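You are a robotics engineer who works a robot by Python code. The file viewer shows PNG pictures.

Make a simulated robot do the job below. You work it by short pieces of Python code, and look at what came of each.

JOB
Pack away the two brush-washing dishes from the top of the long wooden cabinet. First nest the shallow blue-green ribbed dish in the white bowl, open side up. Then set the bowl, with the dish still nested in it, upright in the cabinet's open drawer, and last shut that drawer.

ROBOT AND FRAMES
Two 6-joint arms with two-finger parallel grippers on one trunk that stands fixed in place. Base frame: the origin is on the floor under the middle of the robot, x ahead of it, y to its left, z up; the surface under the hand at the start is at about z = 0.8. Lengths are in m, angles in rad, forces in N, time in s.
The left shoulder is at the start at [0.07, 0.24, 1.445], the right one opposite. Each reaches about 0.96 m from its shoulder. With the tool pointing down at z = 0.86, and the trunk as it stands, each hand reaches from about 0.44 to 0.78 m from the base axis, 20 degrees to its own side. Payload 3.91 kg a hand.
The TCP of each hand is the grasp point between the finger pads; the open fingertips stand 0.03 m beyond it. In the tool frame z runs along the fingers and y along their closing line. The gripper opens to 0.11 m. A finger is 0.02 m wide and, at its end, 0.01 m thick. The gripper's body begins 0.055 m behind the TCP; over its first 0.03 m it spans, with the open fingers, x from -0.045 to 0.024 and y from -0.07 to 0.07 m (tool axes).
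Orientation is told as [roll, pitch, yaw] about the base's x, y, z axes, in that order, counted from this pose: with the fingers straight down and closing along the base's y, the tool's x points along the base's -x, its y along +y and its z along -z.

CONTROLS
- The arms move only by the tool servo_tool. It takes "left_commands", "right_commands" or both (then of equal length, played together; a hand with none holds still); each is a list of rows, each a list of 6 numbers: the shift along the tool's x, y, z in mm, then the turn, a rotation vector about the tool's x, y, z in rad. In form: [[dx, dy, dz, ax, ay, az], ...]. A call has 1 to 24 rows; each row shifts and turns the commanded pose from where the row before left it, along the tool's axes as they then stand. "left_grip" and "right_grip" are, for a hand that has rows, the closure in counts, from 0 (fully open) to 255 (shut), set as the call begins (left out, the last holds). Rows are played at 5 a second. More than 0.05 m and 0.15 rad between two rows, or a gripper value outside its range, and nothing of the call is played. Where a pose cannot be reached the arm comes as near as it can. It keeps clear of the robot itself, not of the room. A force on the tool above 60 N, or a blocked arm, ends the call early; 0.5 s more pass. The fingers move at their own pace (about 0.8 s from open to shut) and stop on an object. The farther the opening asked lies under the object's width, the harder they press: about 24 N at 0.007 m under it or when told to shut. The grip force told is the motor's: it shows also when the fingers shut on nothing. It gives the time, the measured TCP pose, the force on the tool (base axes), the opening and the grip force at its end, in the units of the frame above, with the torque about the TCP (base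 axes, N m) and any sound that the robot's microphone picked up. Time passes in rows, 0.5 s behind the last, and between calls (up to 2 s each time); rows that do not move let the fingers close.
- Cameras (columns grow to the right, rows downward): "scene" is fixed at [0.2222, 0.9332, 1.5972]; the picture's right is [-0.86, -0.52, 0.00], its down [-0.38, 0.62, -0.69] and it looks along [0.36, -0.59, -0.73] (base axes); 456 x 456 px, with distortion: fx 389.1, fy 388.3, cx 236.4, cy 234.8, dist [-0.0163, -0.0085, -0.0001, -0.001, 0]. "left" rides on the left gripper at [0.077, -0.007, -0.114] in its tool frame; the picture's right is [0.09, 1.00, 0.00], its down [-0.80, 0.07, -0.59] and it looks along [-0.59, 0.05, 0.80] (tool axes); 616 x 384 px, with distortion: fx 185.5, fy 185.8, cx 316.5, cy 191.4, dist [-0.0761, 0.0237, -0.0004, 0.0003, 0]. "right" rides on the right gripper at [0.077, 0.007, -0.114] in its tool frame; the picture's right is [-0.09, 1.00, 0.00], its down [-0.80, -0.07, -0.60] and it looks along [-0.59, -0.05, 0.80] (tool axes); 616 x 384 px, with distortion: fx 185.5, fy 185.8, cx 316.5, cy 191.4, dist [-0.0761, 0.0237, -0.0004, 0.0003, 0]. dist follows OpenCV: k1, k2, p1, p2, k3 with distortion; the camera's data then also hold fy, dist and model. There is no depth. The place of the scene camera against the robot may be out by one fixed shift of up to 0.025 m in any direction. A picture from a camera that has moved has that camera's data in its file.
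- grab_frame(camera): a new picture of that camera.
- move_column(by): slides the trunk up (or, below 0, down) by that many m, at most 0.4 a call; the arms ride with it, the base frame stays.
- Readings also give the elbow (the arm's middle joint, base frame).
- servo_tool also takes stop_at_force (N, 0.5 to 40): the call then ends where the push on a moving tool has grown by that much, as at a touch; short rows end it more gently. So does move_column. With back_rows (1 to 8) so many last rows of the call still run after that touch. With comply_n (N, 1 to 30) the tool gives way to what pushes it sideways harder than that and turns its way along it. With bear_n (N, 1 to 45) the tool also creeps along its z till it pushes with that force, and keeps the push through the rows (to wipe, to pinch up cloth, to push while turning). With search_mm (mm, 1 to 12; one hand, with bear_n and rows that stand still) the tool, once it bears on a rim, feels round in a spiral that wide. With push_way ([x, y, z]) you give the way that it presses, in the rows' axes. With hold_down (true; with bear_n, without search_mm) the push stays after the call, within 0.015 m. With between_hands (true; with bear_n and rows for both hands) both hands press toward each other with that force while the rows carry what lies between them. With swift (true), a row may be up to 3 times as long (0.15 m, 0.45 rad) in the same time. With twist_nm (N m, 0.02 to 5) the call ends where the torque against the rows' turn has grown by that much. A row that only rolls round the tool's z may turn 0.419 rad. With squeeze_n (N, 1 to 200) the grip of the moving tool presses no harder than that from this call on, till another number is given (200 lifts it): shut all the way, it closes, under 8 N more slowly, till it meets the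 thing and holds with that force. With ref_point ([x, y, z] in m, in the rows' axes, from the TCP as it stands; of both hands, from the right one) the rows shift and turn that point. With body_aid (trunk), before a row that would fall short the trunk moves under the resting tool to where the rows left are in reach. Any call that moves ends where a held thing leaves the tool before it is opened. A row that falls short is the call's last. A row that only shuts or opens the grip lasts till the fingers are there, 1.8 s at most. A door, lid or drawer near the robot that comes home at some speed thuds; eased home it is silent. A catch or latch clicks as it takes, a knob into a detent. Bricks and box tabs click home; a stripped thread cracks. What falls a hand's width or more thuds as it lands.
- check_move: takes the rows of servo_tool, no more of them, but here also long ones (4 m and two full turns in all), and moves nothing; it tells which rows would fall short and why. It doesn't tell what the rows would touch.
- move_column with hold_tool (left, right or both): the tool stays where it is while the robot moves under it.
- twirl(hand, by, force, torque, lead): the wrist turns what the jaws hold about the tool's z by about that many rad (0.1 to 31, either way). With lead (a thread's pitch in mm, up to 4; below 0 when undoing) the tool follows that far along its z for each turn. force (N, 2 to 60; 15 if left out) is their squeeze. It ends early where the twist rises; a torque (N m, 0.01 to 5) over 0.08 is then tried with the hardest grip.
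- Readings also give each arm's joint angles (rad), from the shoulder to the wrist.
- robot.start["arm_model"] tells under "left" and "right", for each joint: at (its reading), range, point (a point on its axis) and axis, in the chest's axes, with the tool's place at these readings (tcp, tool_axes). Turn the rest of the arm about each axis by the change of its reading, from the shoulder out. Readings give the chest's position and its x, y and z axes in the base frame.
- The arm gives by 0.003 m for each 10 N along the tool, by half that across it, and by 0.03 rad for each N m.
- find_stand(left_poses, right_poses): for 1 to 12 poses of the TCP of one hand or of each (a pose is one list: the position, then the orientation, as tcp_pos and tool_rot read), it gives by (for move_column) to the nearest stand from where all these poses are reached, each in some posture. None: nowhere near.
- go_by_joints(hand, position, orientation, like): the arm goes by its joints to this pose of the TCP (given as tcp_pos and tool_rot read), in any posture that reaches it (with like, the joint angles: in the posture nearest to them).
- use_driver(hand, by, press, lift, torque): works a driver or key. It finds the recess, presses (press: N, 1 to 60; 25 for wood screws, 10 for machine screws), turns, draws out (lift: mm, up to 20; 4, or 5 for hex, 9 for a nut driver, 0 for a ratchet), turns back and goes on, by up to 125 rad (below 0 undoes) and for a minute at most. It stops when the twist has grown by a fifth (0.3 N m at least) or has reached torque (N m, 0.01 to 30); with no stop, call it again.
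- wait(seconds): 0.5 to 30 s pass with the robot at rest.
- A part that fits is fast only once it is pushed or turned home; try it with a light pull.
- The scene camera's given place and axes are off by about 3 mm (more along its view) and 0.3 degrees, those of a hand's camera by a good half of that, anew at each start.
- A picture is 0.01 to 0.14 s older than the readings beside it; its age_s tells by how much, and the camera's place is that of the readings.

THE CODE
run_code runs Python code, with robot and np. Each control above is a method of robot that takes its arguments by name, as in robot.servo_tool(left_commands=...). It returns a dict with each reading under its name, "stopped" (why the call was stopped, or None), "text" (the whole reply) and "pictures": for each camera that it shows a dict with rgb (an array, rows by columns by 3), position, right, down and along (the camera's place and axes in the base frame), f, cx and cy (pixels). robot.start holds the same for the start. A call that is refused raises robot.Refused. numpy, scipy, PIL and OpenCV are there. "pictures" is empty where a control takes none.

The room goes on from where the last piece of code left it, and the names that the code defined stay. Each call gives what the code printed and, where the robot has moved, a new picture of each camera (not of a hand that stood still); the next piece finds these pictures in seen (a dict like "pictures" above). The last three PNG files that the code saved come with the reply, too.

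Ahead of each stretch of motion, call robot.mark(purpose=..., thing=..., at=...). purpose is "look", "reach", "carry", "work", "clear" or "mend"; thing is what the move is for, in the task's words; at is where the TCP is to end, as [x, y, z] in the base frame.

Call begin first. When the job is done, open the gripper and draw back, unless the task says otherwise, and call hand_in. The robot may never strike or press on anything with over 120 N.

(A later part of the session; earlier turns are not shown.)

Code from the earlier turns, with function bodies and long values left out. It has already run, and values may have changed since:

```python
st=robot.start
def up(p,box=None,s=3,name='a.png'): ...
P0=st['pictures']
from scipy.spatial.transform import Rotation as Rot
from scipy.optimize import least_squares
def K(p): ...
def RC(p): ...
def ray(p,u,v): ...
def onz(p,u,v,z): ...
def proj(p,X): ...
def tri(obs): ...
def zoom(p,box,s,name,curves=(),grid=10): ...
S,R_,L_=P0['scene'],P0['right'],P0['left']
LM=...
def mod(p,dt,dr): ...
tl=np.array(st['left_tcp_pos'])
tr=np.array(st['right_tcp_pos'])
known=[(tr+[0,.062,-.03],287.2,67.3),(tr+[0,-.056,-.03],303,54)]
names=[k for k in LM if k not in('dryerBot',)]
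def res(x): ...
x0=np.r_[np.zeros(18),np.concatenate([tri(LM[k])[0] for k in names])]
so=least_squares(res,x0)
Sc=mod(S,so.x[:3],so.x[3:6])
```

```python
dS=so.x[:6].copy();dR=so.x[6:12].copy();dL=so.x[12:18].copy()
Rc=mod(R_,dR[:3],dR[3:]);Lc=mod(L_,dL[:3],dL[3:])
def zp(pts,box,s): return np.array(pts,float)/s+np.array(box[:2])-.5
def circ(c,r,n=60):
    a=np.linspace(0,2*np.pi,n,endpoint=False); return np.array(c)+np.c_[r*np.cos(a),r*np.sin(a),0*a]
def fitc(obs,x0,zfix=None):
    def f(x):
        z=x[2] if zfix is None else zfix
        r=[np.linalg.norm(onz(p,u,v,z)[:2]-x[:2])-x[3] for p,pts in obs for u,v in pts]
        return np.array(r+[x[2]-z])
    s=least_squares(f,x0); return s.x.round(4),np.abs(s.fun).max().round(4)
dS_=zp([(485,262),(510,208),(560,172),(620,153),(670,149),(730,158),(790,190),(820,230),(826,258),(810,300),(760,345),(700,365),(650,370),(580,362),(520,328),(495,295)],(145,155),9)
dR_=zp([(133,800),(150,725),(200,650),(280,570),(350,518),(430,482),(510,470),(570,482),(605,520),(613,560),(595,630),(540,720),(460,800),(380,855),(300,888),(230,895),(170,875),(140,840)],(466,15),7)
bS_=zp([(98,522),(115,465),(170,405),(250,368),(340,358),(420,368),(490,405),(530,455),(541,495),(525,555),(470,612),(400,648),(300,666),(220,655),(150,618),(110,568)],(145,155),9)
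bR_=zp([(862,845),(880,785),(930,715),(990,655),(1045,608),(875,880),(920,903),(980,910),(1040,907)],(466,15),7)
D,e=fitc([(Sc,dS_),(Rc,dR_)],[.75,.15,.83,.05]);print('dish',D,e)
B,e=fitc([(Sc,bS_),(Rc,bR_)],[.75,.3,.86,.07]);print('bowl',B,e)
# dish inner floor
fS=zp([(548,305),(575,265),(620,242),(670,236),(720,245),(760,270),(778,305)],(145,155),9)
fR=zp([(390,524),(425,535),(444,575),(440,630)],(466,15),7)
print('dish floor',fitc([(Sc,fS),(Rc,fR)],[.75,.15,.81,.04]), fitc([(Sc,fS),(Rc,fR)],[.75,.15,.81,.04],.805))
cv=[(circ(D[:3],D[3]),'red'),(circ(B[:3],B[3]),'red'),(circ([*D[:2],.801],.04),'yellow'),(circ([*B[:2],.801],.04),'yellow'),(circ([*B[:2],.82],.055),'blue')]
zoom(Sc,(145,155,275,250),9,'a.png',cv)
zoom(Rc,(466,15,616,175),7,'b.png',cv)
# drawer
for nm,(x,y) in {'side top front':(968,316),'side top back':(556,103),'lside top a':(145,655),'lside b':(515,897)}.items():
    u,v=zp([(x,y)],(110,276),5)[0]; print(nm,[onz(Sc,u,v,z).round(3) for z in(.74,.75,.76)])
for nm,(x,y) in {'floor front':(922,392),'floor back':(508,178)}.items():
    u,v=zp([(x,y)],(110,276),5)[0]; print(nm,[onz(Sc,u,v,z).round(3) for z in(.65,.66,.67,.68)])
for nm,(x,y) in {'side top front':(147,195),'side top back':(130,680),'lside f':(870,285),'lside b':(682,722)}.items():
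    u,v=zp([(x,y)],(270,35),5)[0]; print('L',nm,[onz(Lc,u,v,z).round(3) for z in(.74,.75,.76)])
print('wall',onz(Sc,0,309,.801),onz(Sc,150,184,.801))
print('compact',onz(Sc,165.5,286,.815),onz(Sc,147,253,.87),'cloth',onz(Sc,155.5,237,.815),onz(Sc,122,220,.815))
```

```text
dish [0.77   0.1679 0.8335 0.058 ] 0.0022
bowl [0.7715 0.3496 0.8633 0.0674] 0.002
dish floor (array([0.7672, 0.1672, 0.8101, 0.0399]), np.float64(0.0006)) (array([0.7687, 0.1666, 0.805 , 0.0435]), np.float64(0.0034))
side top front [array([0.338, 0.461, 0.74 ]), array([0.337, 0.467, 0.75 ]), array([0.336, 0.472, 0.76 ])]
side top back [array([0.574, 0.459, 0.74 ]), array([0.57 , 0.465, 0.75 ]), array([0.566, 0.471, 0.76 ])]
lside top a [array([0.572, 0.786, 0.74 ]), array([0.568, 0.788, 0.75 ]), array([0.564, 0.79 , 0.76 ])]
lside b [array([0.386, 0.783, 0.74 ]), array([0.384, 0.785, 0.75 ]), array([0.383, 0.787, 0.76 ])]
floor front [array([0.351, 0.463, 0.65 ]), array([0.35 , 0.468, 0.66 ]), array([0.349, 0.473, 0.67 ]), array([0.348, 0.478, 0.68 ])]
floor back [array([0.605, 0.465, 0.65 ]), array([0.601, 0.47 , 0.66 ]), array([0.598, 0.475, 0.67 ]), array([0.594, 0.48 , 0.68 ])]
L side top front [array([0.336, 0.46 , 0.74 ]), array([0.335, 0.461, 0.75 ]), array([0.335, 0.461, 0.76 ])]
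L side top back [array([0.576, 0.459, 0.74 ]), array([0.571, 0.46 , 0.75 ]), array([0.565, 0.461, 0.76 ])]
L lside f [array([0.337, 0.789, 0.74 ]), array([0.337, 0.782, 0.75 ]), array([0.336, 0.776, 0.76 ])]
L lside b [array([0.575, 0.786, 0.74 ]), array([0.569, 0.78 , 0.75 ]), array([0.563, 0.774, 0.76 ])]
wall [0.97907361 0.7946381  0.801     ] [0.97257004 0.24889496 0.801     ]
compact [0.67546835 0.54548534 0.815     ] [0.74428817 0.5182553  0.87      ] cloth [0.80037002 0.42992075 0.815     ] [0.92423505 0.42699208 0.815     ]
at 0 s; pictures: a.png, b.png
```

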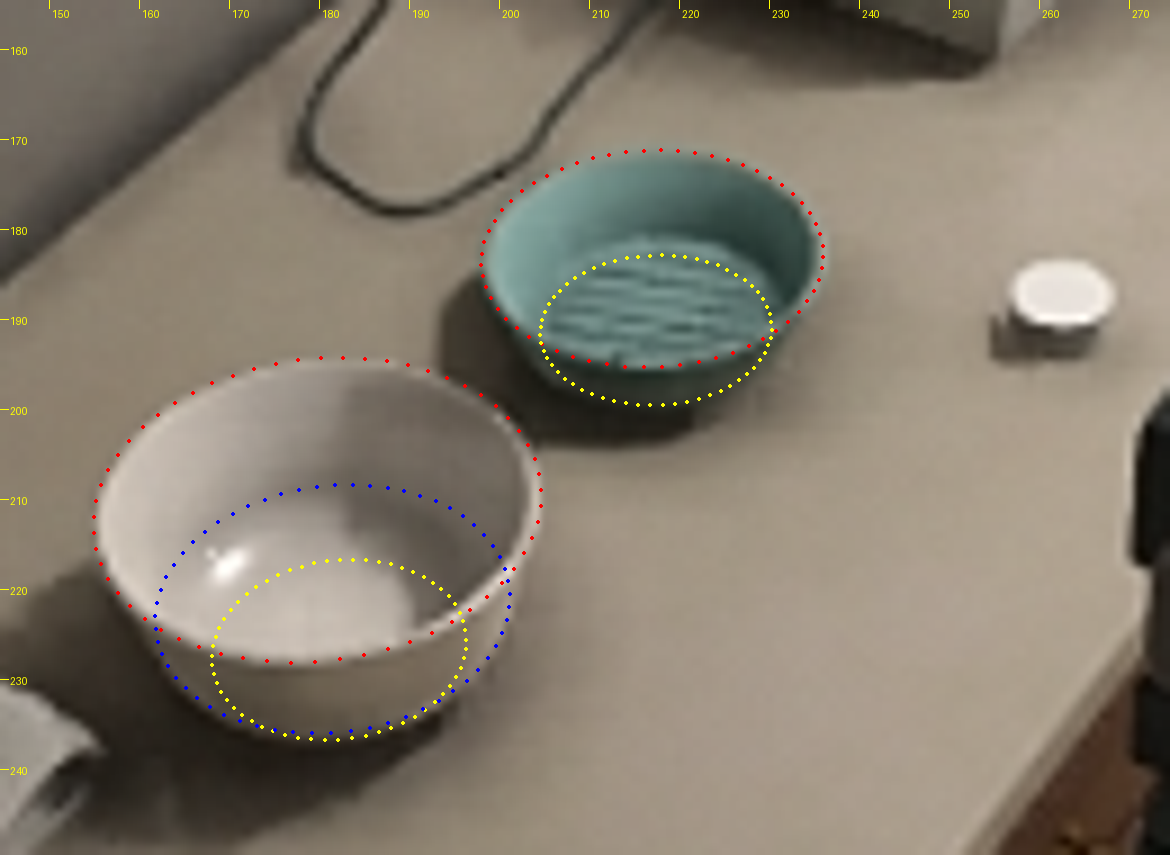

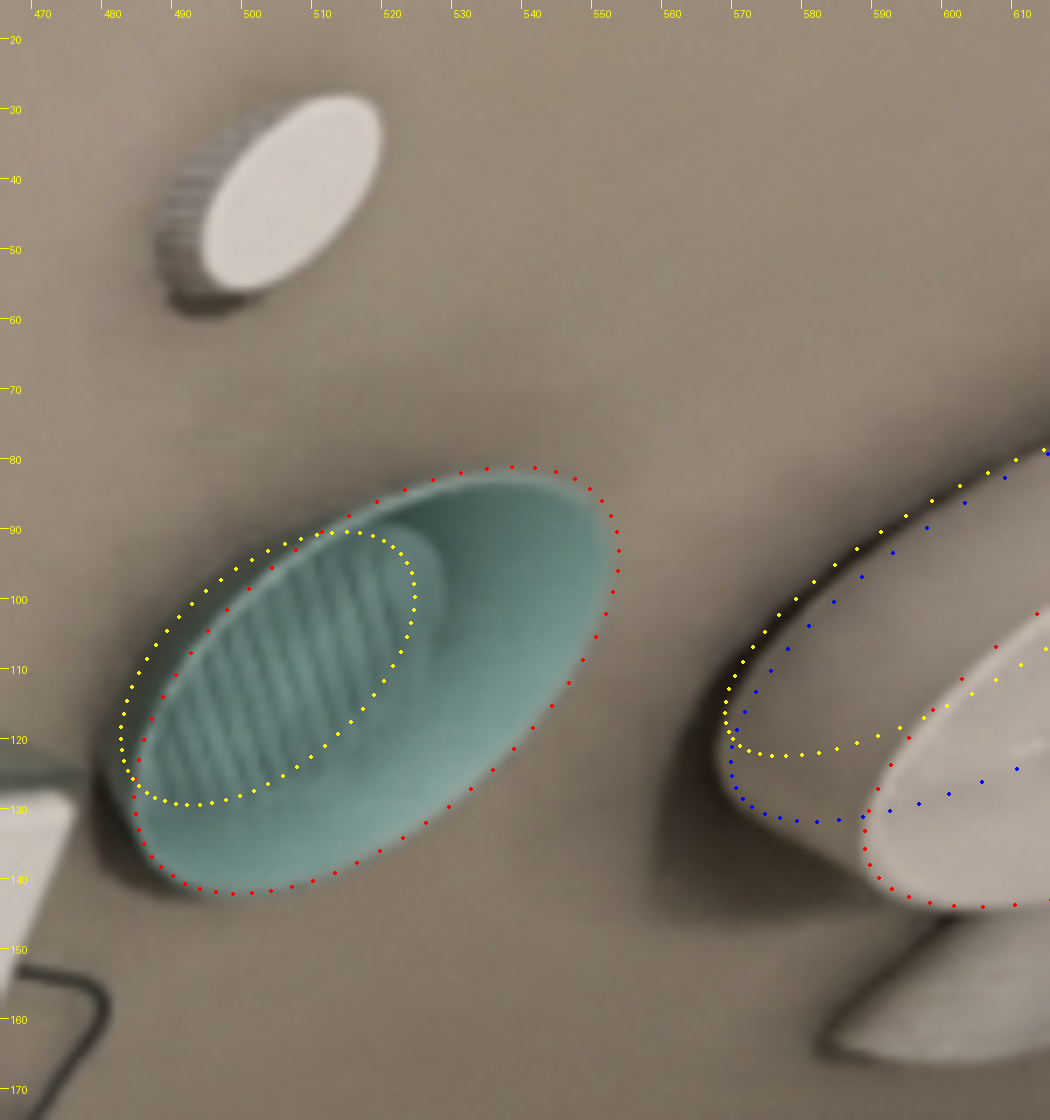

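```python
from scipy.spatial.transform import Slerp
R0=np.diag([-1.,1,-1])
def rpy2R(r): return Rot.from_euler('xyz',r).as_matrix()@R0
def R2rpy(R): return Rot.from_matrix(R@R0.T).as_euler('xyz')
def ori(yaw,lean=0,pitch=0): # deg; lean: fingers point toward tool +y ; pitch<0: fingers point forward
    return rpy2R(np.radians([lean,pitch,yaw]))
def pose(p,R): return [float(v) for v in list(p)+list(R2rpy(R))]
Rd=ori(-90,24); print(Rd.round(2))
PS={'dish':pose([.708,.168,.85],Rd),'dishup':pose([.68,.168,.93],Rd),'rel':pose([.715,.35,.895],ori(-90,6)),
'bowl':pose([.703,.35,.875],ori(-90,14)),'bowlup':pose([.70,.35,.96],ori(-90,14)),'over':pose([.445,.56,.95],ori(0,14)),'in':pose([.445,.56,.725],ori(0,14)),
'push0':pose([.24,.623,.725],ori(0,0,-35)),'push1':pose([.53,.623,.725],ori(0,0,-35))}
for k,v in PS.items(): print(k,robot.find_stand(left_poses=[v])['text'])
print(robot.find_stand(left_poses=list(PS.values()))['text'])
print('left wall',onz(Lc,488,0,0),onz(Lc,456,75,0))
```

```text
[[-0.    0.91  0.41]
 [ 1.    0.    0.  ]
 [ 0.    0.41 -0.91]]
dish by: -0.2
dishup by: -0.1
rel by: -0.2
bowl by: -0.3
bowlup by: -0.2
over by: 0.0
in by: -0.2
push0 by: -0.1
push1 by: -0.3
by: -0.1
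left wall [0.00242185 1.27645488 0.        ] [0.29636181 1.29049096 0.        ]
at 0 s; pictures: scene
```

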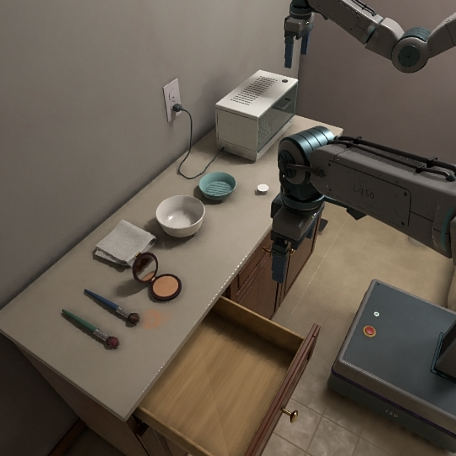

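```python
AM=st['arm_model'];CH=np.array(st['chest position']);CA=np.array(st['chest axes']).T
def fk(h,q,dz=0):
    m=AM[h];T=np.eye(4);pts=[]
    for i in range(7):
        a=np.array(m['axis'][i]);p=np.array(m['point'][i])
        pts.append((T@np.r_[p,1])[:3])
        if np.linalg.norm(a)<.5: continue
        M=np.eye(4);M[:3,:3]=Rot.from_rotvec(a/np.linalg.norm(a)*(q[i]-m['at'][i])).as_matrix();M[:3,3]=p-M[:3,:3]@p;T=T@M
    w=lambda x:CH+[0,0,dz]+CA@x
    return w((T@np.r_[m['tcp'],1])[:3]),CA@T[:3,:3]@np.array(m['tool_axes']).T,np.array([w(p) for p in pts])
def ik(h,p,R,dz,q0=None):
    m=AM[h];idx=[0,1,3,4,5,6];rg=np.array(m['range'])[idx]
    q0=np.array(m['at'] if q0 is None else q0,float)
    def full(x): q=np.zeros(7);q[idx]=x;return q
    def f(x):
        P,Q,_=fk(h,full(x),dz);return np.r_[P-p,.3*Rot.from_matrix(Q@R.T).as_rotvec()]
    s=least_squares(f,np.clip(q0[idx],rg[:,0]+1e-4,rg[:,1]-1e-4),bounds=(rg[:,0],rg[:,1]))
    return full(s.x),np.linalg.norm(s.fun),np.minimum(s.x-rg[:,0],rg[:,1]-s.x).min()
for dz in(-.1,-.15,-.2,-.25,-.3):
    print('dz',dz);q=None
    for k,v in PS.items():
        q,e,mg=ik('left',np.array(v[:3]),rpy2R(v[3:]),dz,q);print('  ',k,q.round(2),round(e,4),round(mg,2),fk('left',q,dz)[2][3].round(2))
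    q,e,mg=ik('right',tr,R0,dz);print('   right',q.round(2),round(e,4),round(mg,2))
```

```text
dz -0.1
   dish [ 0.47 -0.13  0.    1.24 -0.13 -1.3  -1.53] 0.0 0.27 [0.27 0.19 0.99]
   dishup [ 0.44 -0.16  0.    1.51 -0.16 -1.53 -1.56] 0.0 0.25 [0.26 0.17 0.99]
   rel [ 0.68  0.19  0.    1.05  0.16 -1.63 -1.66] 0.0 0.37 [0.34 0.31 1.04]
   bowl [ 0.56  0.2   0.    1.18  0.19 -1.5  -1.65] 0.0 0.5 [0.3  0.32 1.02]
   bowlup [ 0.6   0.22  0.    1.35  0.21 -1.71 -1.62] 0.0 0.29 [0.31 0.33 1.03]
   over [-0.    0.92  0.    1.8   0.69 -1.75  0.15] 0.0 0.26 [0.09 0.56 1.1 ]
   in [ 0.03  0.55  0.    1.3   0.32 -1.34 -0.09] 0.0 0.66 [0.1  0.45 1.  ]
   push0 [-0.8   0.94  0.    1.44  1.82 -0.14 -0.89] 0.0 0.36 [-0.09  0.57  1.16]
   push1 [ 0.09  0.66  0.    0.98  1.07 -0.65 -0.59] 0.0 0.95 [0.12 0.49 1.02]
   right [ 0.95 -0.01  0.    1.12 -0.   -2.01  0.  ] 0.0371 0.0
dz -0.15
   dish [ 0.49 -0.14  0.    1.35 -0.14 -1.42 -1.54] 0.0 0.26 [0.28 0.18 0.95]
   dishup [ 0.49 -0.17  0.    1.58 -0.17 -1.65 -1.57] 0.0 0.24 [0.28 0.17 0.95]
   rel [ 0.7   0.2   0.    1.15  0.16 -1.75 -1.65] 0.0 0.25 [0.35 0.32 1.  ]
   bowl [ 0.59  0.21  0.    1.28  0.2  -1.63 -1.63] 0.0 0.38 [0.31 0.32 0.97]
   bowlup [ 0.65  0.23  0.    1.41  0.22 -1.82 -1.61] 0.0 0.18 [0.33 0.33 0.99]
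   over [ 0.03  1.02  0.    1.86  0.8  -1.81  0.2 ] 0.0 0.2 [0.1  0.59 1.08]
   in [ 0.    0.62  0.    1.45  0.38 -1.46 -0.05] 0.0 0.55 [0.09 0.48 0.96]
   push0 [-0.99  1.14  0.    1.59  1.76  0.03 -0.62] 0.0 0.16 [-0.06  0.61  1.19]
   push1 [ 0.02  0.74  0.    1.16  1.02 -0.72 -0.42] 0.0 1.13 [0.1  0.51 0.99]
   right [ 1.05 -0.01  0.    1.04 -0.   -2.01  0.  ] 0.0599 0.0
dz -0.2
   dish [ 0.53 -0.15  0.    1.44 -0.15 -1.54 -1.55] 0.0 0.25 [0.29 0.18 0.9 ]
   dishup [ 0.55 -0.17  0.    1.64 -0.18 -1.77 -1.58] 0.0 0.23 [0.3  0.17 0.91]
   rel [ 0.74  0.2   0.    1.22  0.17 -1.86 -1.64] 0.0 0.14 [0.36 0.32 0.96]
   bowl [ 0.63  0.22  0.    1.35  0.21 -1.74 -1.62] 0.0 0.27 [0.32 0.33 0.93]
   bowlup [ 0.71  0.24  0.    1.45  0.23 -1.93 -1.6 ] 0.0 0.08 [0.35 0.34 0.96]
   over [ 0.07  1.11  0.    1.91  0.91 -1.86  0.25] 0.0 0.15 [0.1  0.6  1.06]
   in [-0.02  0.7   0.    1.57  0.45 -1.56  0.  ] 0.0 0.45 [0.09 0.5  0.93]
   push0 [-1.15  1.33  0.    1.67  1.82  0.2  -0.5 ] 0.0225 0.0 [-0.01  0.64  1.19]
   push1 [-1.15  2.    0.    1.6   2.16  0.18 -0.16] 0.0947 0.0 [0.24 0.61 1.3 ]
   right [ 1.19 -0.01  0.    0.88 -0.   -2.01  0.  ] 0.0786 0.0
dz -0.25
   dish [ 0.57 -0.15  0.    1.5  -0.15 -1.66 -1.56] 0.0 0.25 [0.31 0.17 0.87]
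   dishup [ 0.62 -0.18  0.    1.68 -0.19 -1.88 -1.59] 0.0 0.13 [0.32 0.16 0.88]
   rel [ 0.8   0.21  0.    1.27  0.17 -1.97 -1.64] 0.0 0.04 [0.37 0.32 0.93]
   bowl [ 0.68  0.23  0.    1.41  0.22 -1.85 -1.61] 0.0 0.16 [0.34 0.33 0.9 ]
   bowlup [ 0.78  0.25  0.    1.48  0.24 -2.01 -1.6 ] 0.0045 0.0 [0.36 0.34 0.93]
   over [ 0.14  1.18  0.    1.94  1.01 -1.92  0.28] 0.0 0.09 [0.11 0.62 1.04]
   in [-0.02  0.78  0.    1.68  0.54 -1.64  0.06] 0.0 0.36 [0.08 0.53 0.9 ]
   push0 [-1.15  1.37  0.    1.69  1.94  0.24 -0.58] 0.0675 0.0 [0.   0.64 1.14]
   push1 [-1.15  2.04  0.    1.57  2.08  0.18 -0.04] 0.0496 0.0 [0.25 0.6  1.25]
   right [ 1.46 -0.01  0.    0.49 -0.   -2.01  0.01] 0.0886 0.0
dz -0.3
   dish [ 0.63 -0.16  0.    1.55 -0.16 -1.77 -1.57] 0.0 0.24 [0.33 0.17 0.83]
   dishup [ 0.7  -0.18  0.    1.7  -0.19 -1.98 -1.6 ] 0.0 0.02 [0.35 0.16 0.85]
   rel [ 0.86  0.22  0.    1.28  0.18 -2.01 -1.64] 0.0148 0.0 [0.39 0.33 0.9 ]
   bowl [ 0.74  0.24  0.    1.45  0.23 -1.95 -1.6 ] 0.0 0.06 [0.35 0.34 0.86]
   bowlup [ 0.85  0.26  0.    1.47  0.25 -2.01 -1.6 ] 0.0291 0.0 [0.38 0.34 0.9 ]
   over [ 0.24  1.22  0.    1.95  1.09 -2.01  0.29] 0.0001 0.0 [0.12 0.62 1.01]
   in [-0.01  0.87  0.    1.76  0.64 -1.72  0.12] 0.0 0.29 [0.09 0.55 0.88]
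   push0 [-1.15  1.41  0.    1.73 -1.03 -0.29  2.42] 0.1122 0.0 [0.02 0.64 1.1 ]
   push1 [-1.15  2.08  0.    1.57 -0.92 -0.19  3.  ] 0.0106 0.0 [0.26 0.6  1.21]
   right [ 1.69 -0.01  0.    0.19  0.   -2.01  0.01] 0.0857 0.0
at 0 s; pictures: none, as the robot has not moved
```

```python
for dz in(0,-.03,-.06):
    print('dz',dz);q=None
    for k,v in PS.items():
        q,e,mg=ik('left',np.array(v[:3]),rpy2R(v[3:]),dz,q);print('  ',k,q.round(2),round(e,4),round(mg,2),fk('left',q,dz)[2][3].round(2))
last=dict(st)
def cur(h='left'): return np.array(last[h+'_tcp_pos']),rpy2R(last[h+'_tool_rot'])
def torows(ps,Rs):
    return [[float(x) for x in np.r_[1000*Rs[i].T@(ps[i+1]-ps[i]),Rot.from_matrix(Rs[i].T@Rs[i+1]).as_rotvec()]] for i in range(len(ps)-1)]
def path(wps,start=None,step=.03,ang=.10,blend=.04,ease=True,h='left'):
    W=[start or cur(h)]+[(np.array(p,float),R) for p,R in wps]
    s=np.r_[0,np.cumsum([max(np.linalg.norm(b[0]-a[0]),Rot.from_matrix(a[1].T@b[1]).magnitude()*step/ang,1e-5) for a,b in zip(W,W[1:])])]
    sl=Slerp(s,Rot.from_matrix([w[1] for w in W]));Pw=np.array([w[0] for w in W])
    lin=lambda t:np.array([np.interp(t,s,Pw[:,i]) for i in range(3)]).T
    n=1
    while True:
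        w=np.array([min(1,(i+1)/3,(n-i)/3) if ease else 1 for i in range(n)],float)
        if w.sum()*step>=s[-1]: break
        n+=1
    T=np.clip(np.r_[0,np.cumsum(w)]/w.sum()*s[-1],0,s[-1])
    ps=[lin(t+np.linspace(-1,1,11)*min(blend,t,s[-1]-t)).mean(0) for t in T];Rs=list(sl(T).as_matrix())
    return torows(ps,Rs),ps,Rs
def show(r):
    print({k:r[k] for k in r if k in('stopped','time_s','chest position') or k.startswith('left') or 'sound' in k})
    ex=[l for l in r['text'].split('\n') if not l.startswith(('left_','right_','time_s','chest','trunk'))]
    if ex: print(ex)
def play(rows,**kw):
    global last
    r=robot.servo_tool(left_commands=rows,**kw);last=r;show(r);return r
Z=[0.]*6
def cnt(gap): return int(round(255*(1-gap/.11)))
```

```text
dz 0
   dish [ 0.49 -0.11  0.    0.94 -0.13 -1.01 -1.49] 0.0 0.29 [0.28 0.19 1.09]
   dishup [ 0.39 -0.13  0.    1.31 -0.14 -1.28 -1.53] 0.0 0.27 [0.24 0.18 1.08]
   rel [ 0.69  0.16  0.    0.76  0.14 -1.35 -1.69] 0.0 0.57 [0.34 0.31 1.15]
   bowl [ 0.57  0.17  0.    0.9   0.17 -1.23 -1.68] 0.0 0.57 [0.3  0.31 1.11]
   bowlup [ 0.55  0.2   0.    1.16  0.19 -1.47 -1.65] 0.0 0.54 [0.3  0.32 1.11]
   over [-0.02  0.74  0.    1.63  0.49 -1.6   0.03] 0.0 0.41 [0.08 0.51 1.14]
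   in [ 0.15  0.44  0.    0.91  0.22 -1.07 -0.17] 0.0 0.84 [0.14 0.41 1.08]
   push0 [-0.5   0.69  0.    1.06  2.04 -0.32 -1.42] 0.0 0.65 [-0.06  0.5   1.16]
   push1 [ 0.41  0.53  0.    0.28  1.5  -0.52 -1.37] 0.0 0.24 [0.23 0.45 1.13]
dz -0.03
   dish [ 0.47 -0.12  0.    1.05 -0.13 -1.1  -1.51] 0.0 0.29 [0.27 0.19 1.06]
   dishup [ 0.4  -0.14  0.    1.38 -0.14 -1.36 -1.54] 0.0 0.26 [0.25 0.18 1.05]
   rel [ 0.68  0.17  0.    0.86  0.14 -1.44 -1.68] 0.0 0.56 [0.34 0.31 1.11]
   bowl [ 0.55  0.18  0.    1.    0.18 -1.32 -1.67] 0.0 0.58 [0.3  0.31 1.08]
   bowlup [ 0.56  0.21  0.    1.23  0.19 -1.55 -1.64] 0.0 0.46 [0.3  0.32 1.09]
   over [-0.02  0.79  0.    1.69  0.55 -1.65  0.06] 0.0 0.36 [0.08 0.53 1.13]
   in [ 0.1   0.47  0.    1.05  0.25 -1.16 -0.15] 0.0 0.85 [0.13 0.42 1.05]
   push0 [-0.59  0.75  0.    1.19  1.96 -0.27 -1.25] 0.0 0.57 [-0.08  0.52  1.15]
   push1 [ 0.25  0.57  0.    0.61  1.26 -0.56 -0.99] 0.0 0.58 [0.17 0.46 1.08]
dz -0.06
   dish [ 0.47 -0.12  0.    1.14 -0.13 -1.19 -1.52] 0.0 0.28 [0.27 0.19 1.03]
   dishup [ 0.41 -0.15  0.    1.44 -0.15 -1.44 -1.55] 0.0 0.25 [0.25 0.18 1.02]
   rel [ 0.67  0.18  0.    0.95  0.15 -1.53 -1.67] 0.0 0.48 [0.34 0.31 1.08]
   bowl [ 0.55  0.19  0.    1.08  0.18 -1.4  -1.66] 0.0 0.59 [0.3  0.32 1.05]
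   bowlup [ 0.57  0.21  0.    1.28  0.2  -1.62 -1.63] 0.0 0.39 [0.3  0.32 1.06]
   over [-0.01  0.84  0.    1.74  0.6  -1.7   0.1 ] 0.0 0.31 [0.09 0.54 1.11]
   in [ 0.07  0.51  0.    1.17  0.27 -1.24 -0.12] 0.0 0.76 [0.11 0.44 1.03]
   push0 [-0.67  0.82  0.    1.3   1.89 -0.22 -1.09] 0.0 0.48 [-0.09  0.54  1.15]
   push1 [ 0.16  0.61  0.    0.8   1.15 -0.6  -0.78] 0.0 0.76 [0.14 0.47 1.06]
at 0 s; pictures: none, as the robot has not moved
```

```python
rim=np.array([D[0]-.056,D[1],D[2]]);g=rim-.018*Rd[:,2];pre=g-.055*Rd[:,2]
rows,ps,Rs=path([(pre-.04*Rd[:,2],Rd),(pre,Rd)],step=.04,ang=.13)
c=robot.check_move(left_commands=rows);print(len(rows),c['text'])
```

```text
16 every row is in reach
at 0 s; pictures: scene
```

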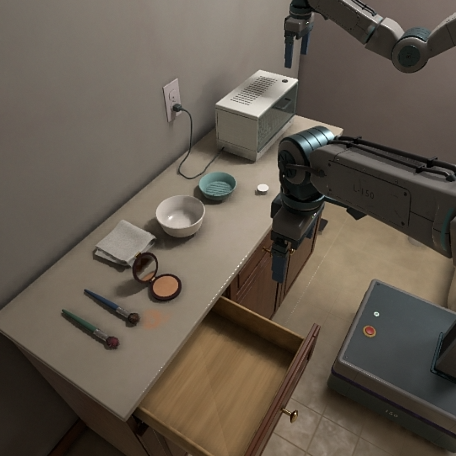

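```python
robot.mark(purpose='reach',thing='shallow blue-green ribbed dish',at=[float(v) for v in g])
r=play(rows,left_grip=cnt(.03))
P1=r['pictures'];print(P1.keys())
```

```text
{'stopped': None, 'time_s': 4.5, 'left_tcp_pos': [0.6848, 0.1691, 0.9009], 'left_tool_rot': [0.419, 0.006, -1.57], 'left_force': [-0.2, -0.4, -0.7], 'left_wrist_torque': [0.0, 0.03, 0.0], 'left_finger_gap': 0.0304, 'left_grip_force': 0.1, 'left_joint angles': [0.391, -0.131, 0.0, 1.232, -0.147, -1.204, -1.522], 'left_elbow': [0.2432, 0.1855, 1.0797], "left joints allow a turn about the tool's z of": [1.396, -4.538], 'chest position': [0.0045, -0.0013, 1.4456]}
["left joints allow a turn about the tool's z of: [1.396, -4.538]"]
dict_keys([])
at 4 s; pictures: scene, left
```

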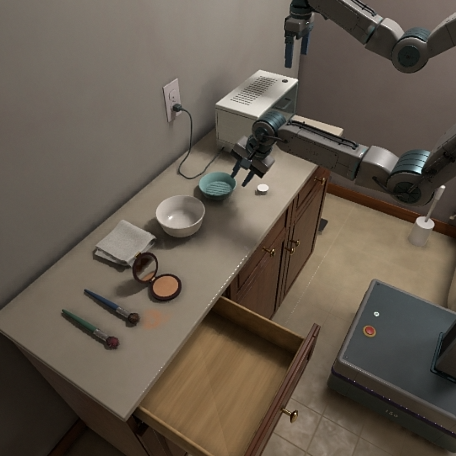

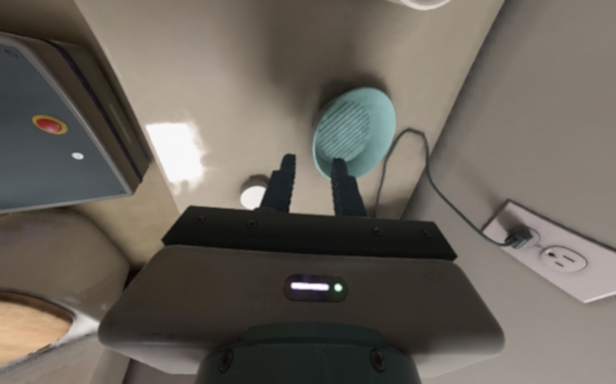

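```python
P1=dict(seen)
cS=lambda p:mod(p,dS[:3],dS[3:])
L1=P1['left'];S1=cS(P1['scene'])
def fingers(p,R,gap):
    return np.array([p+R@np.array([x,s*(gap/2+t),.03]) for x in(-.01,.01) for s in(-1,1) for t in(0,.01)])
F=fingers(*cur(),.0304)
cv=[(circ(D[:3],D[3]),'red'),(circ(B[:3],B[3]),'red'),(circ([*D[:2],.807],.04),'yellow'),(F,'lime'),(circ([*B[:2],.82],.055),'blue')]
zoom(L1,(260,0,470,200),6,'a.png',cv)
zoom(L1,(270,75,410,195),8,'b.png')
zoom(S1,(145,135,285,250),8,'c.png',cv)
```

```text
at 4 s; pictures: a.png, b.png, c.png
```

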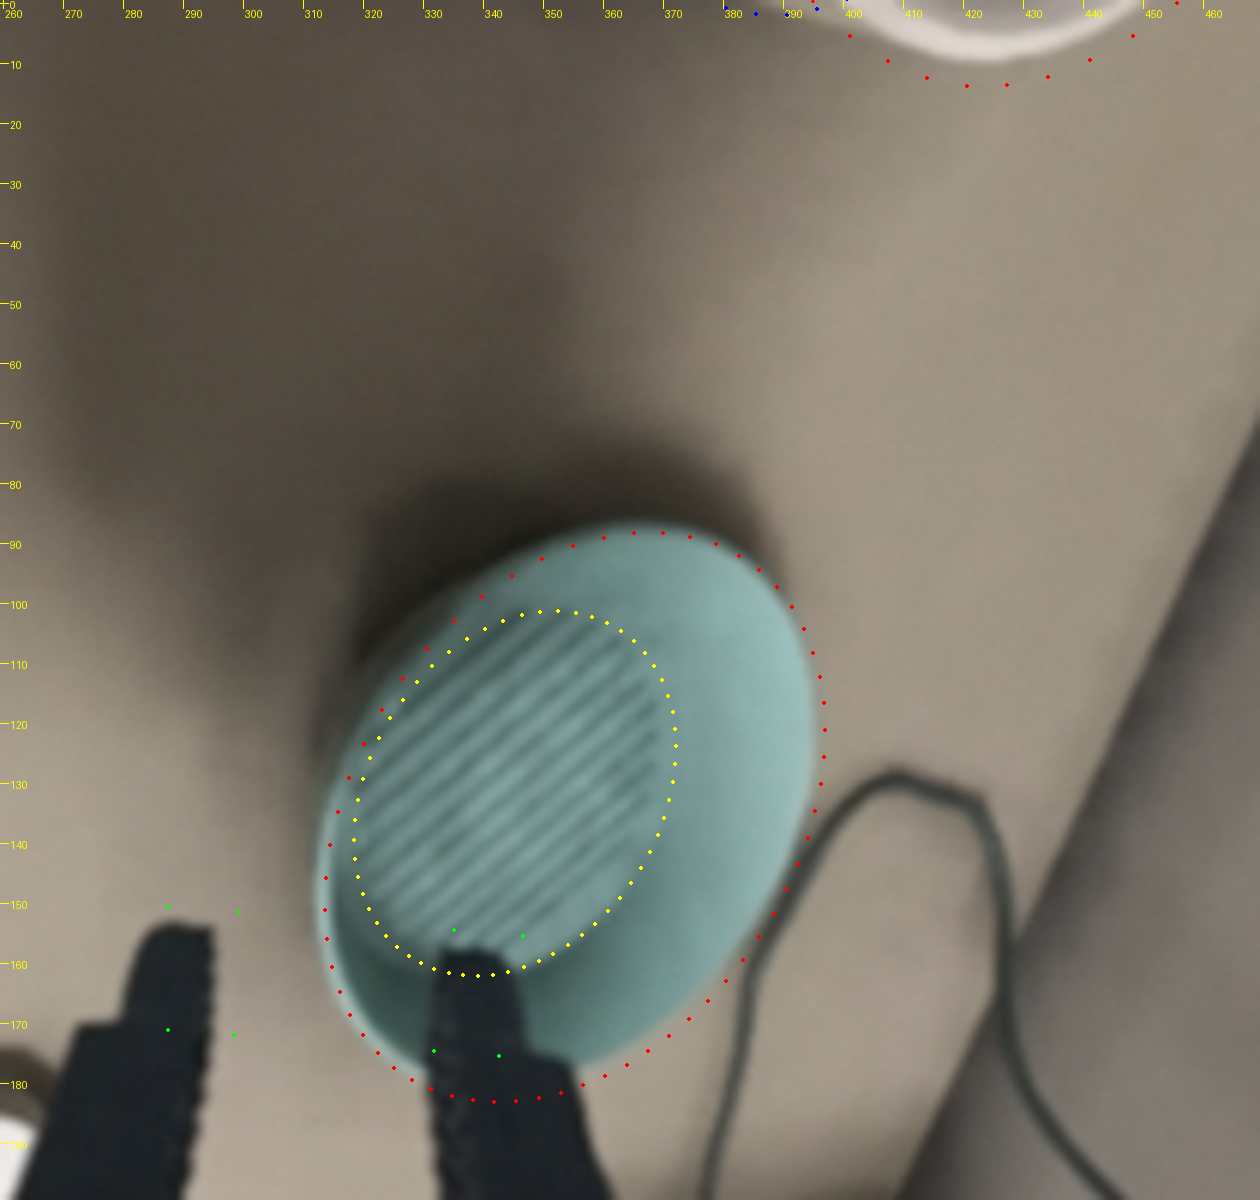

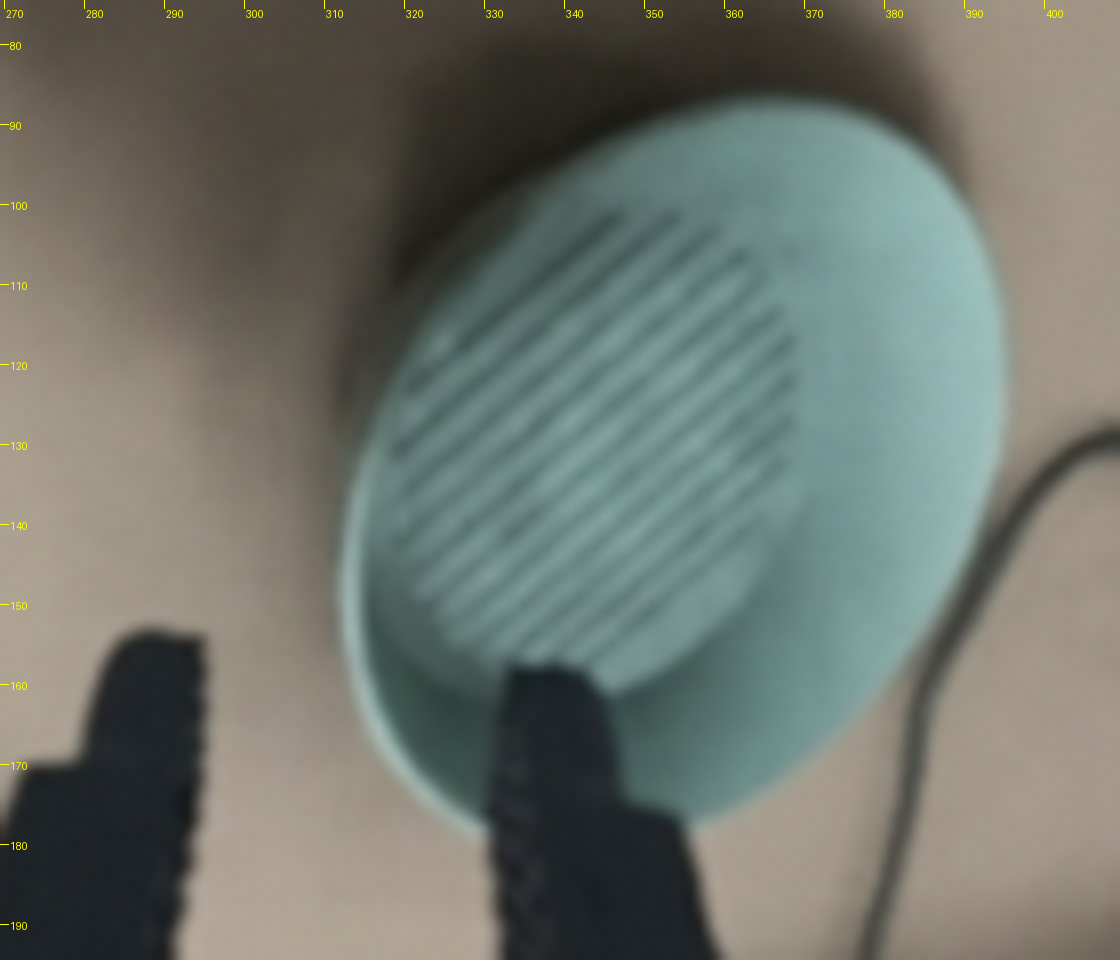

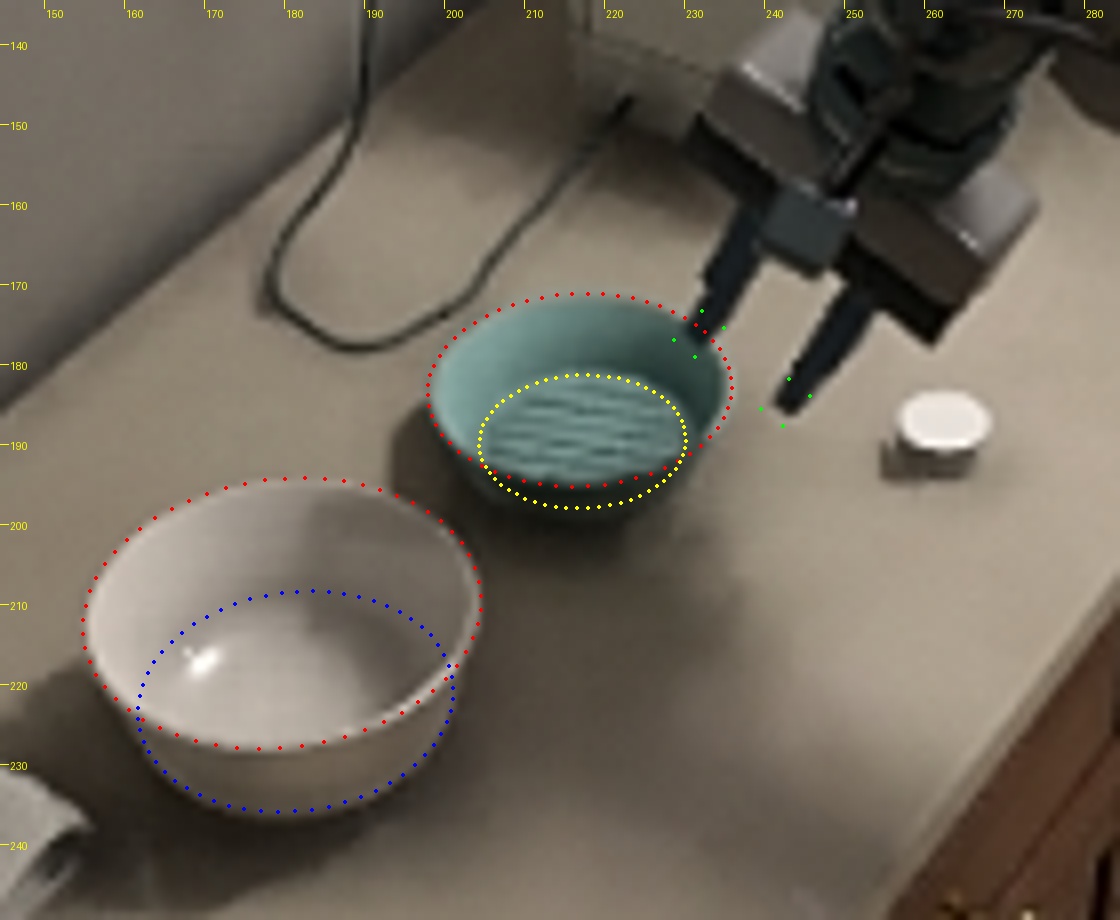

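```python
Rd=ori(-90,26)
rim=np.array([D[0]-.056,D[1]+.0005,D[2]]);g=rim-.0165*Rd[:,2]
robot.mark(purpose='reach',thing='shallow blue-green ribbed dish',at=[float(v) for v in g])
rows,ps,Rs=path([(g,Rd)],step=.018)
r=play(rows)
if r['stopped'] is None and np.linalg.norm(r['left_force'])<4:
    r=play([Z],left_grip=255)
```

```text
{'stopped': None, 'time_s': 6.1, 'left_tcp_pos': [0.7064, 0.1652, 0.8486], 'left_tool_rot': [0.449, -0.004, -1.571], 'left_force': [-0.2, -0.8, -0.6], 'left_wrist_torque': [-0.01, 0.02, -0.01], 'left_finger_gap': 0.0304, 'left_grip_force': 0.1, 'left_joint angles': [0.456, -0.117, 0.0, 0.988, -0.136, -0.993, -1.492], 'left_elbow': [0.2669, 0.1909, 1.0882], "left joints allow a turn about the tool's z of": [1.396, -4.363], 'chest position': [0.0046, -0.0013, 1.4456]}
["left joints allow a turn about the tool's z of: [1.396, -4.363]"]
{'stopped': None, 'time_s': 6.8, 'left_tcp_pos': [0.7059, 0.1652, 0.8486], 'left_tool_rot': [0.455, 0.002, -1.57], 'left_force': [0.4, -0.1, 0.6], 'left_mean force': [0.0, -0.16, -0.2], 'left_wrist_torque': [-0.01, 0.03, 0.01], 'left_finger_gap': 0.0028, 'left_grip_force': 24.0, 'left_joint angles': [0.45, -0.119, 0.0, 0.993, -0.143, -0.99, -1.491], 'left_elbow': [0.2626, 0.1915, 1.0871], "left joints allow a turn about the tool's z of": [1.396, -4.363], 'chest position': [0.0048, -0.0013, 1.4456]}
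["left joints allow a turn about the tool's z of: [1.396, -4.363]"]
at 7 s; pictures: scene, left
```

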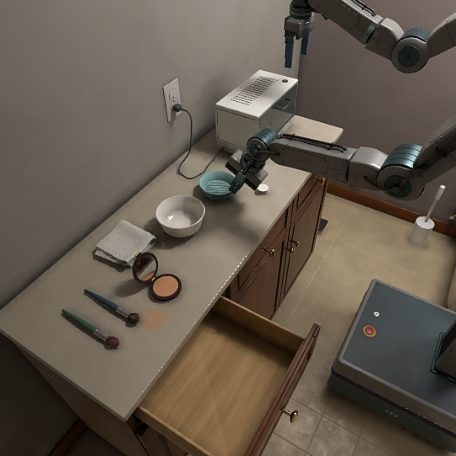

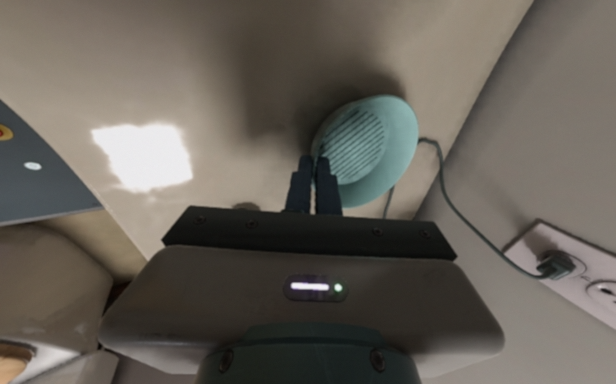

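```python
P2=dict(seen);L2=P2['left'];S2=cS(P2['scene']);T2=cur()
F=fingers(*cur(),.0028)
cv=[(circ(D[:3],D[3]),'red'),(circ(B[:3],B[3]),'red'),(circ([*D[:2],.807],.04),'yellow'),(F,'lime')]
zoom(L2,(280,80,430,220),8,'a.png',cv)
zoom(S2,(145,135,285,250),8,'c.png',cv)
```

```text
at 7 s; pictures: a.png, c.png
```

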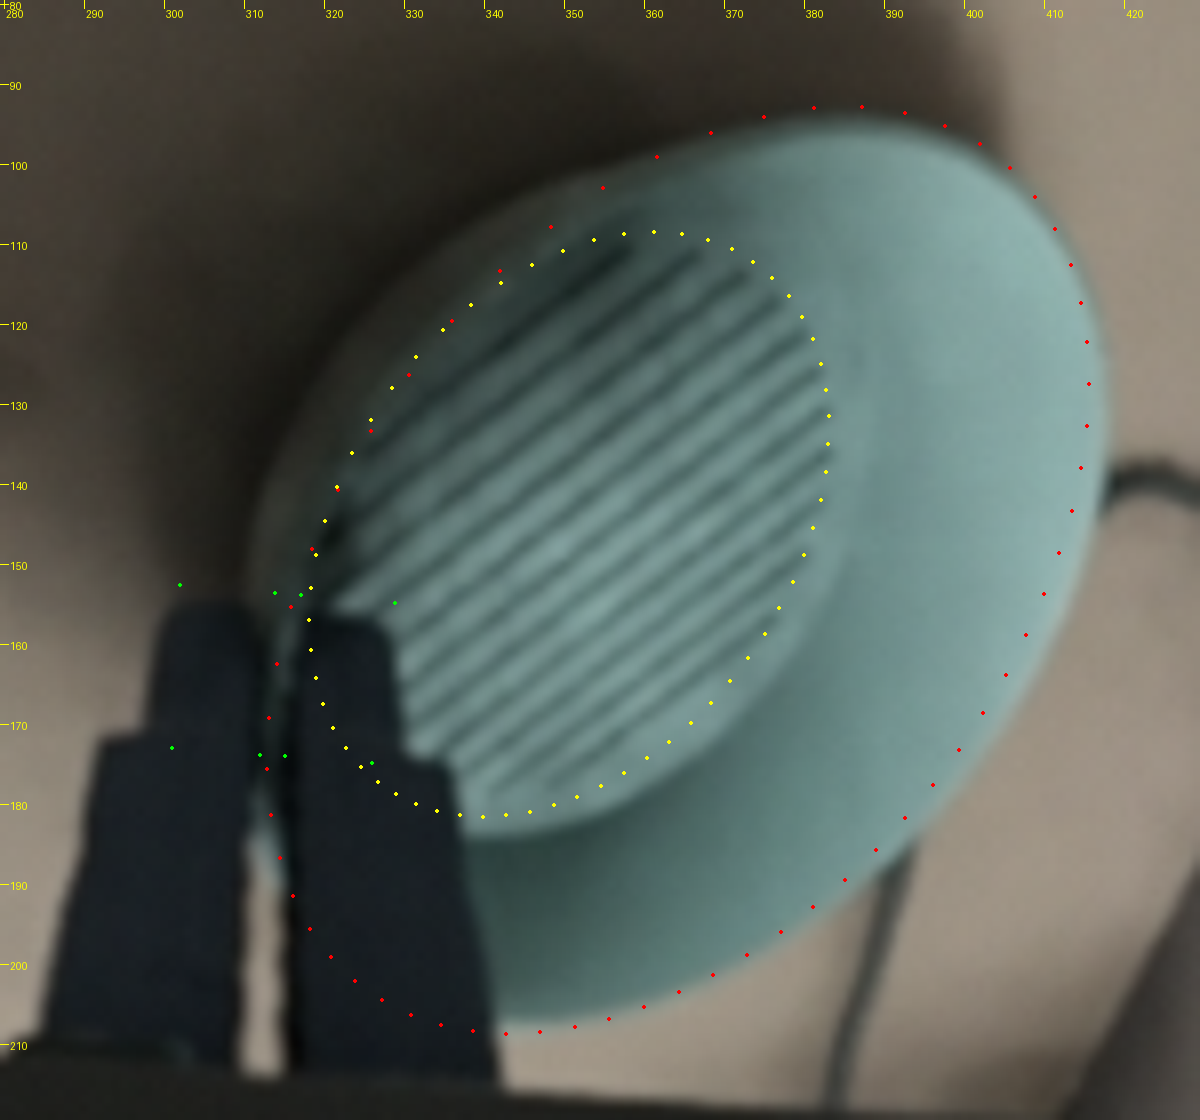

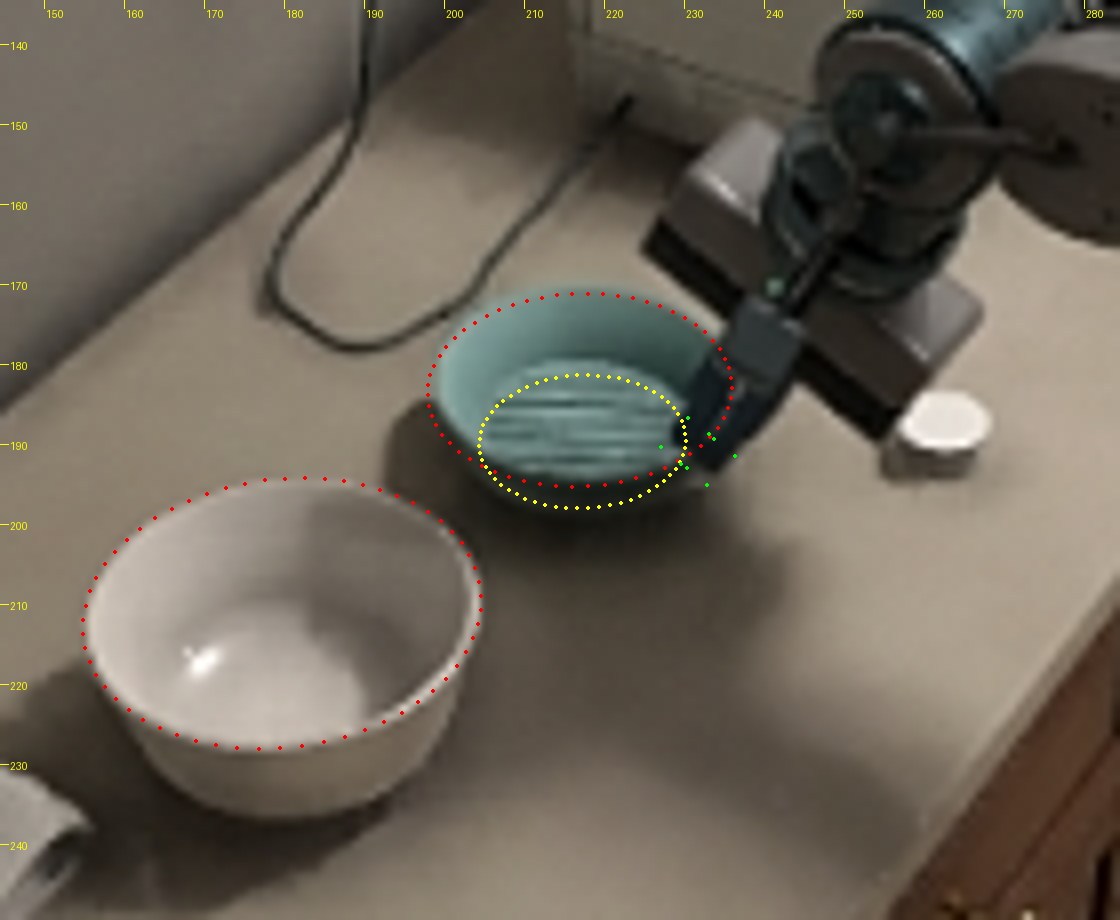

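```python
def circ3(x,n=60):
    a=np.linspace(0,2*np.pi,n,endpoint=False)
    return x[:3]+np.c_[x[3]*np.cos(a),x[3]*np.sin(a),0*a]@Rot.from_rotvec([x[4],x[5],0]).as_matrix().T
def fit3(obs,x0,r0=None):
    def f(x):
        r=[]
        n=Rot.from_rotvec([x[4],x[5],0]).as_matrix()[:,2]
        for p,pts,w in obs:
            for u,v in pts:
                o,d=ray(p,u,v);X=o+d*((x[:3]-o)@n)/(d@n);r.append(w*(np.linalg.norm(X-x[:3])-x[3]))
        if r0: r.append(3*(x[3]-r0))
        return np.array(r)
    s=least_squares(f,x0);return s.x.round(4),np.abs(s.fun).max().round(4)
dL1=zp([(338,590),(348,490),(385,380),(560,165),(660,115),(780,93),(880,118),(960,190),(1000,290),(1007,400),(985,520),(900,680),(800,770),(700,825),(470,835),(400,780),(355,690)],(270,75),8)
print('dish, 3 views',fitc([(Sc,dS_),(Rc,dR_),(L1,dL1)],D))
bL1=zp([(865,12),(920,48),(985,60),(1060,45),(1130,8)],(260,0),6)
print('bowl, 3 views',fitc([(Sc,bS_),(Rc,bR_),(L1,bL1)],B))
cmd=(np.array([.7063,.1668,.848]),Rd)
hov=np.array([.713,.349,.955]);Rh=ori(-90,10)
rows,ps,Rs=path([([.705,.175,.94],ori(-90,23)),([.709,.26,.962],ori(-90,17)),(hov,Rh)],start=cmd,step=.025,blend=.035)
print(np.array(ps).round(3))
robot.mark(purpose='carry',thing='shallow blue-green ribbed dish',at=[.713,.349,.89])
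r=play(rows);cmd=(hov,Rh)
```

```text
dish, 3 views (array([0.7694, 0.1685, 0.8329, 0.058 ]), np.float64(0.0034))
bowl, 3 views (array([0.7715, 0.3502, 0.8633, 0.0672]), np.float64(0.0023))
[[0.706 0.167 0.848]
 [0.706 0.168 0.856]
 [0.706 0.169 0.872]
 [0.706 0.171 0.897]
 [0.705 0.176 0.919]
 [0.706 0.187 0.936]
 [0.706 0.205 0.947]
 [0.707 0.228 0.954]
 [0.709 0.252 0.958]
 [0.71  0.276 0.96 ]
 [0.711 0.3   0.959]
 [0.712 0.325 0.957]
 [0.713 0.341 0.956]
 [0.713 0.349 0.955]]
{'stopped': None, 'time_s': 10.6, 'left_tcp_pos': [0.7106, 0.3483, 0.9543], 'left_tool_rot': [0.174, -0.001, -1.572], 'left_force': [0.4, 0.1, 0.1], 'left_wrist_torque': [0.03, 0.01, 0.0], 'left_finger_gap': 0.0027, 'left_grip_force': 24.3, 'left_joint angles': [0.604, 0.182, 0.0, 1.075, 0.168, -1.506, -1.66], 'left_elbow': [0.3152, 0.3131, 1.1215], "left joints allow a turn about the tool's z of": [1.222, -4.538], 'chest position': [0.0058, 0.0009, 1.4438]}
["left joints allow a turn about the tool's z of: [1.222, -4.538]"]
at 11 s; pictures: scene, left
```

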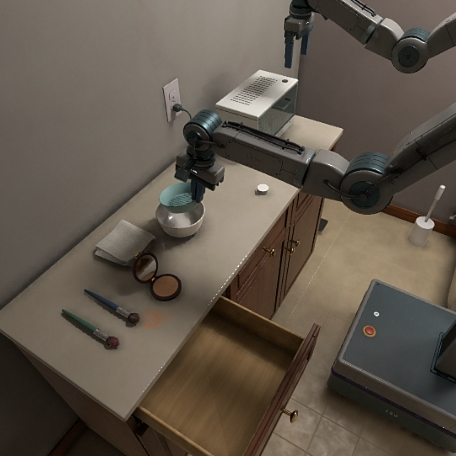

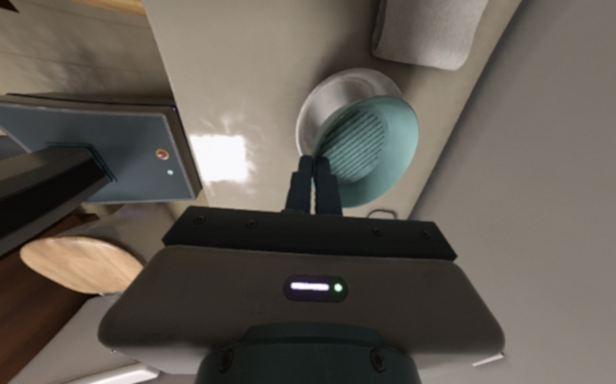

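```python
P3=dict(seen);L3=P3['left'];S3=cS(P3['scene']);T3=cur()
cv=[(circ(B[:3],B[3]),'red')]
zoom(L3,(280,55,430,220),7,'a.png',cv)
zoom(S3,(140,165,230,250),12,'c.png')
```

```text
at 11 s; pictures: a.png, c.png
```

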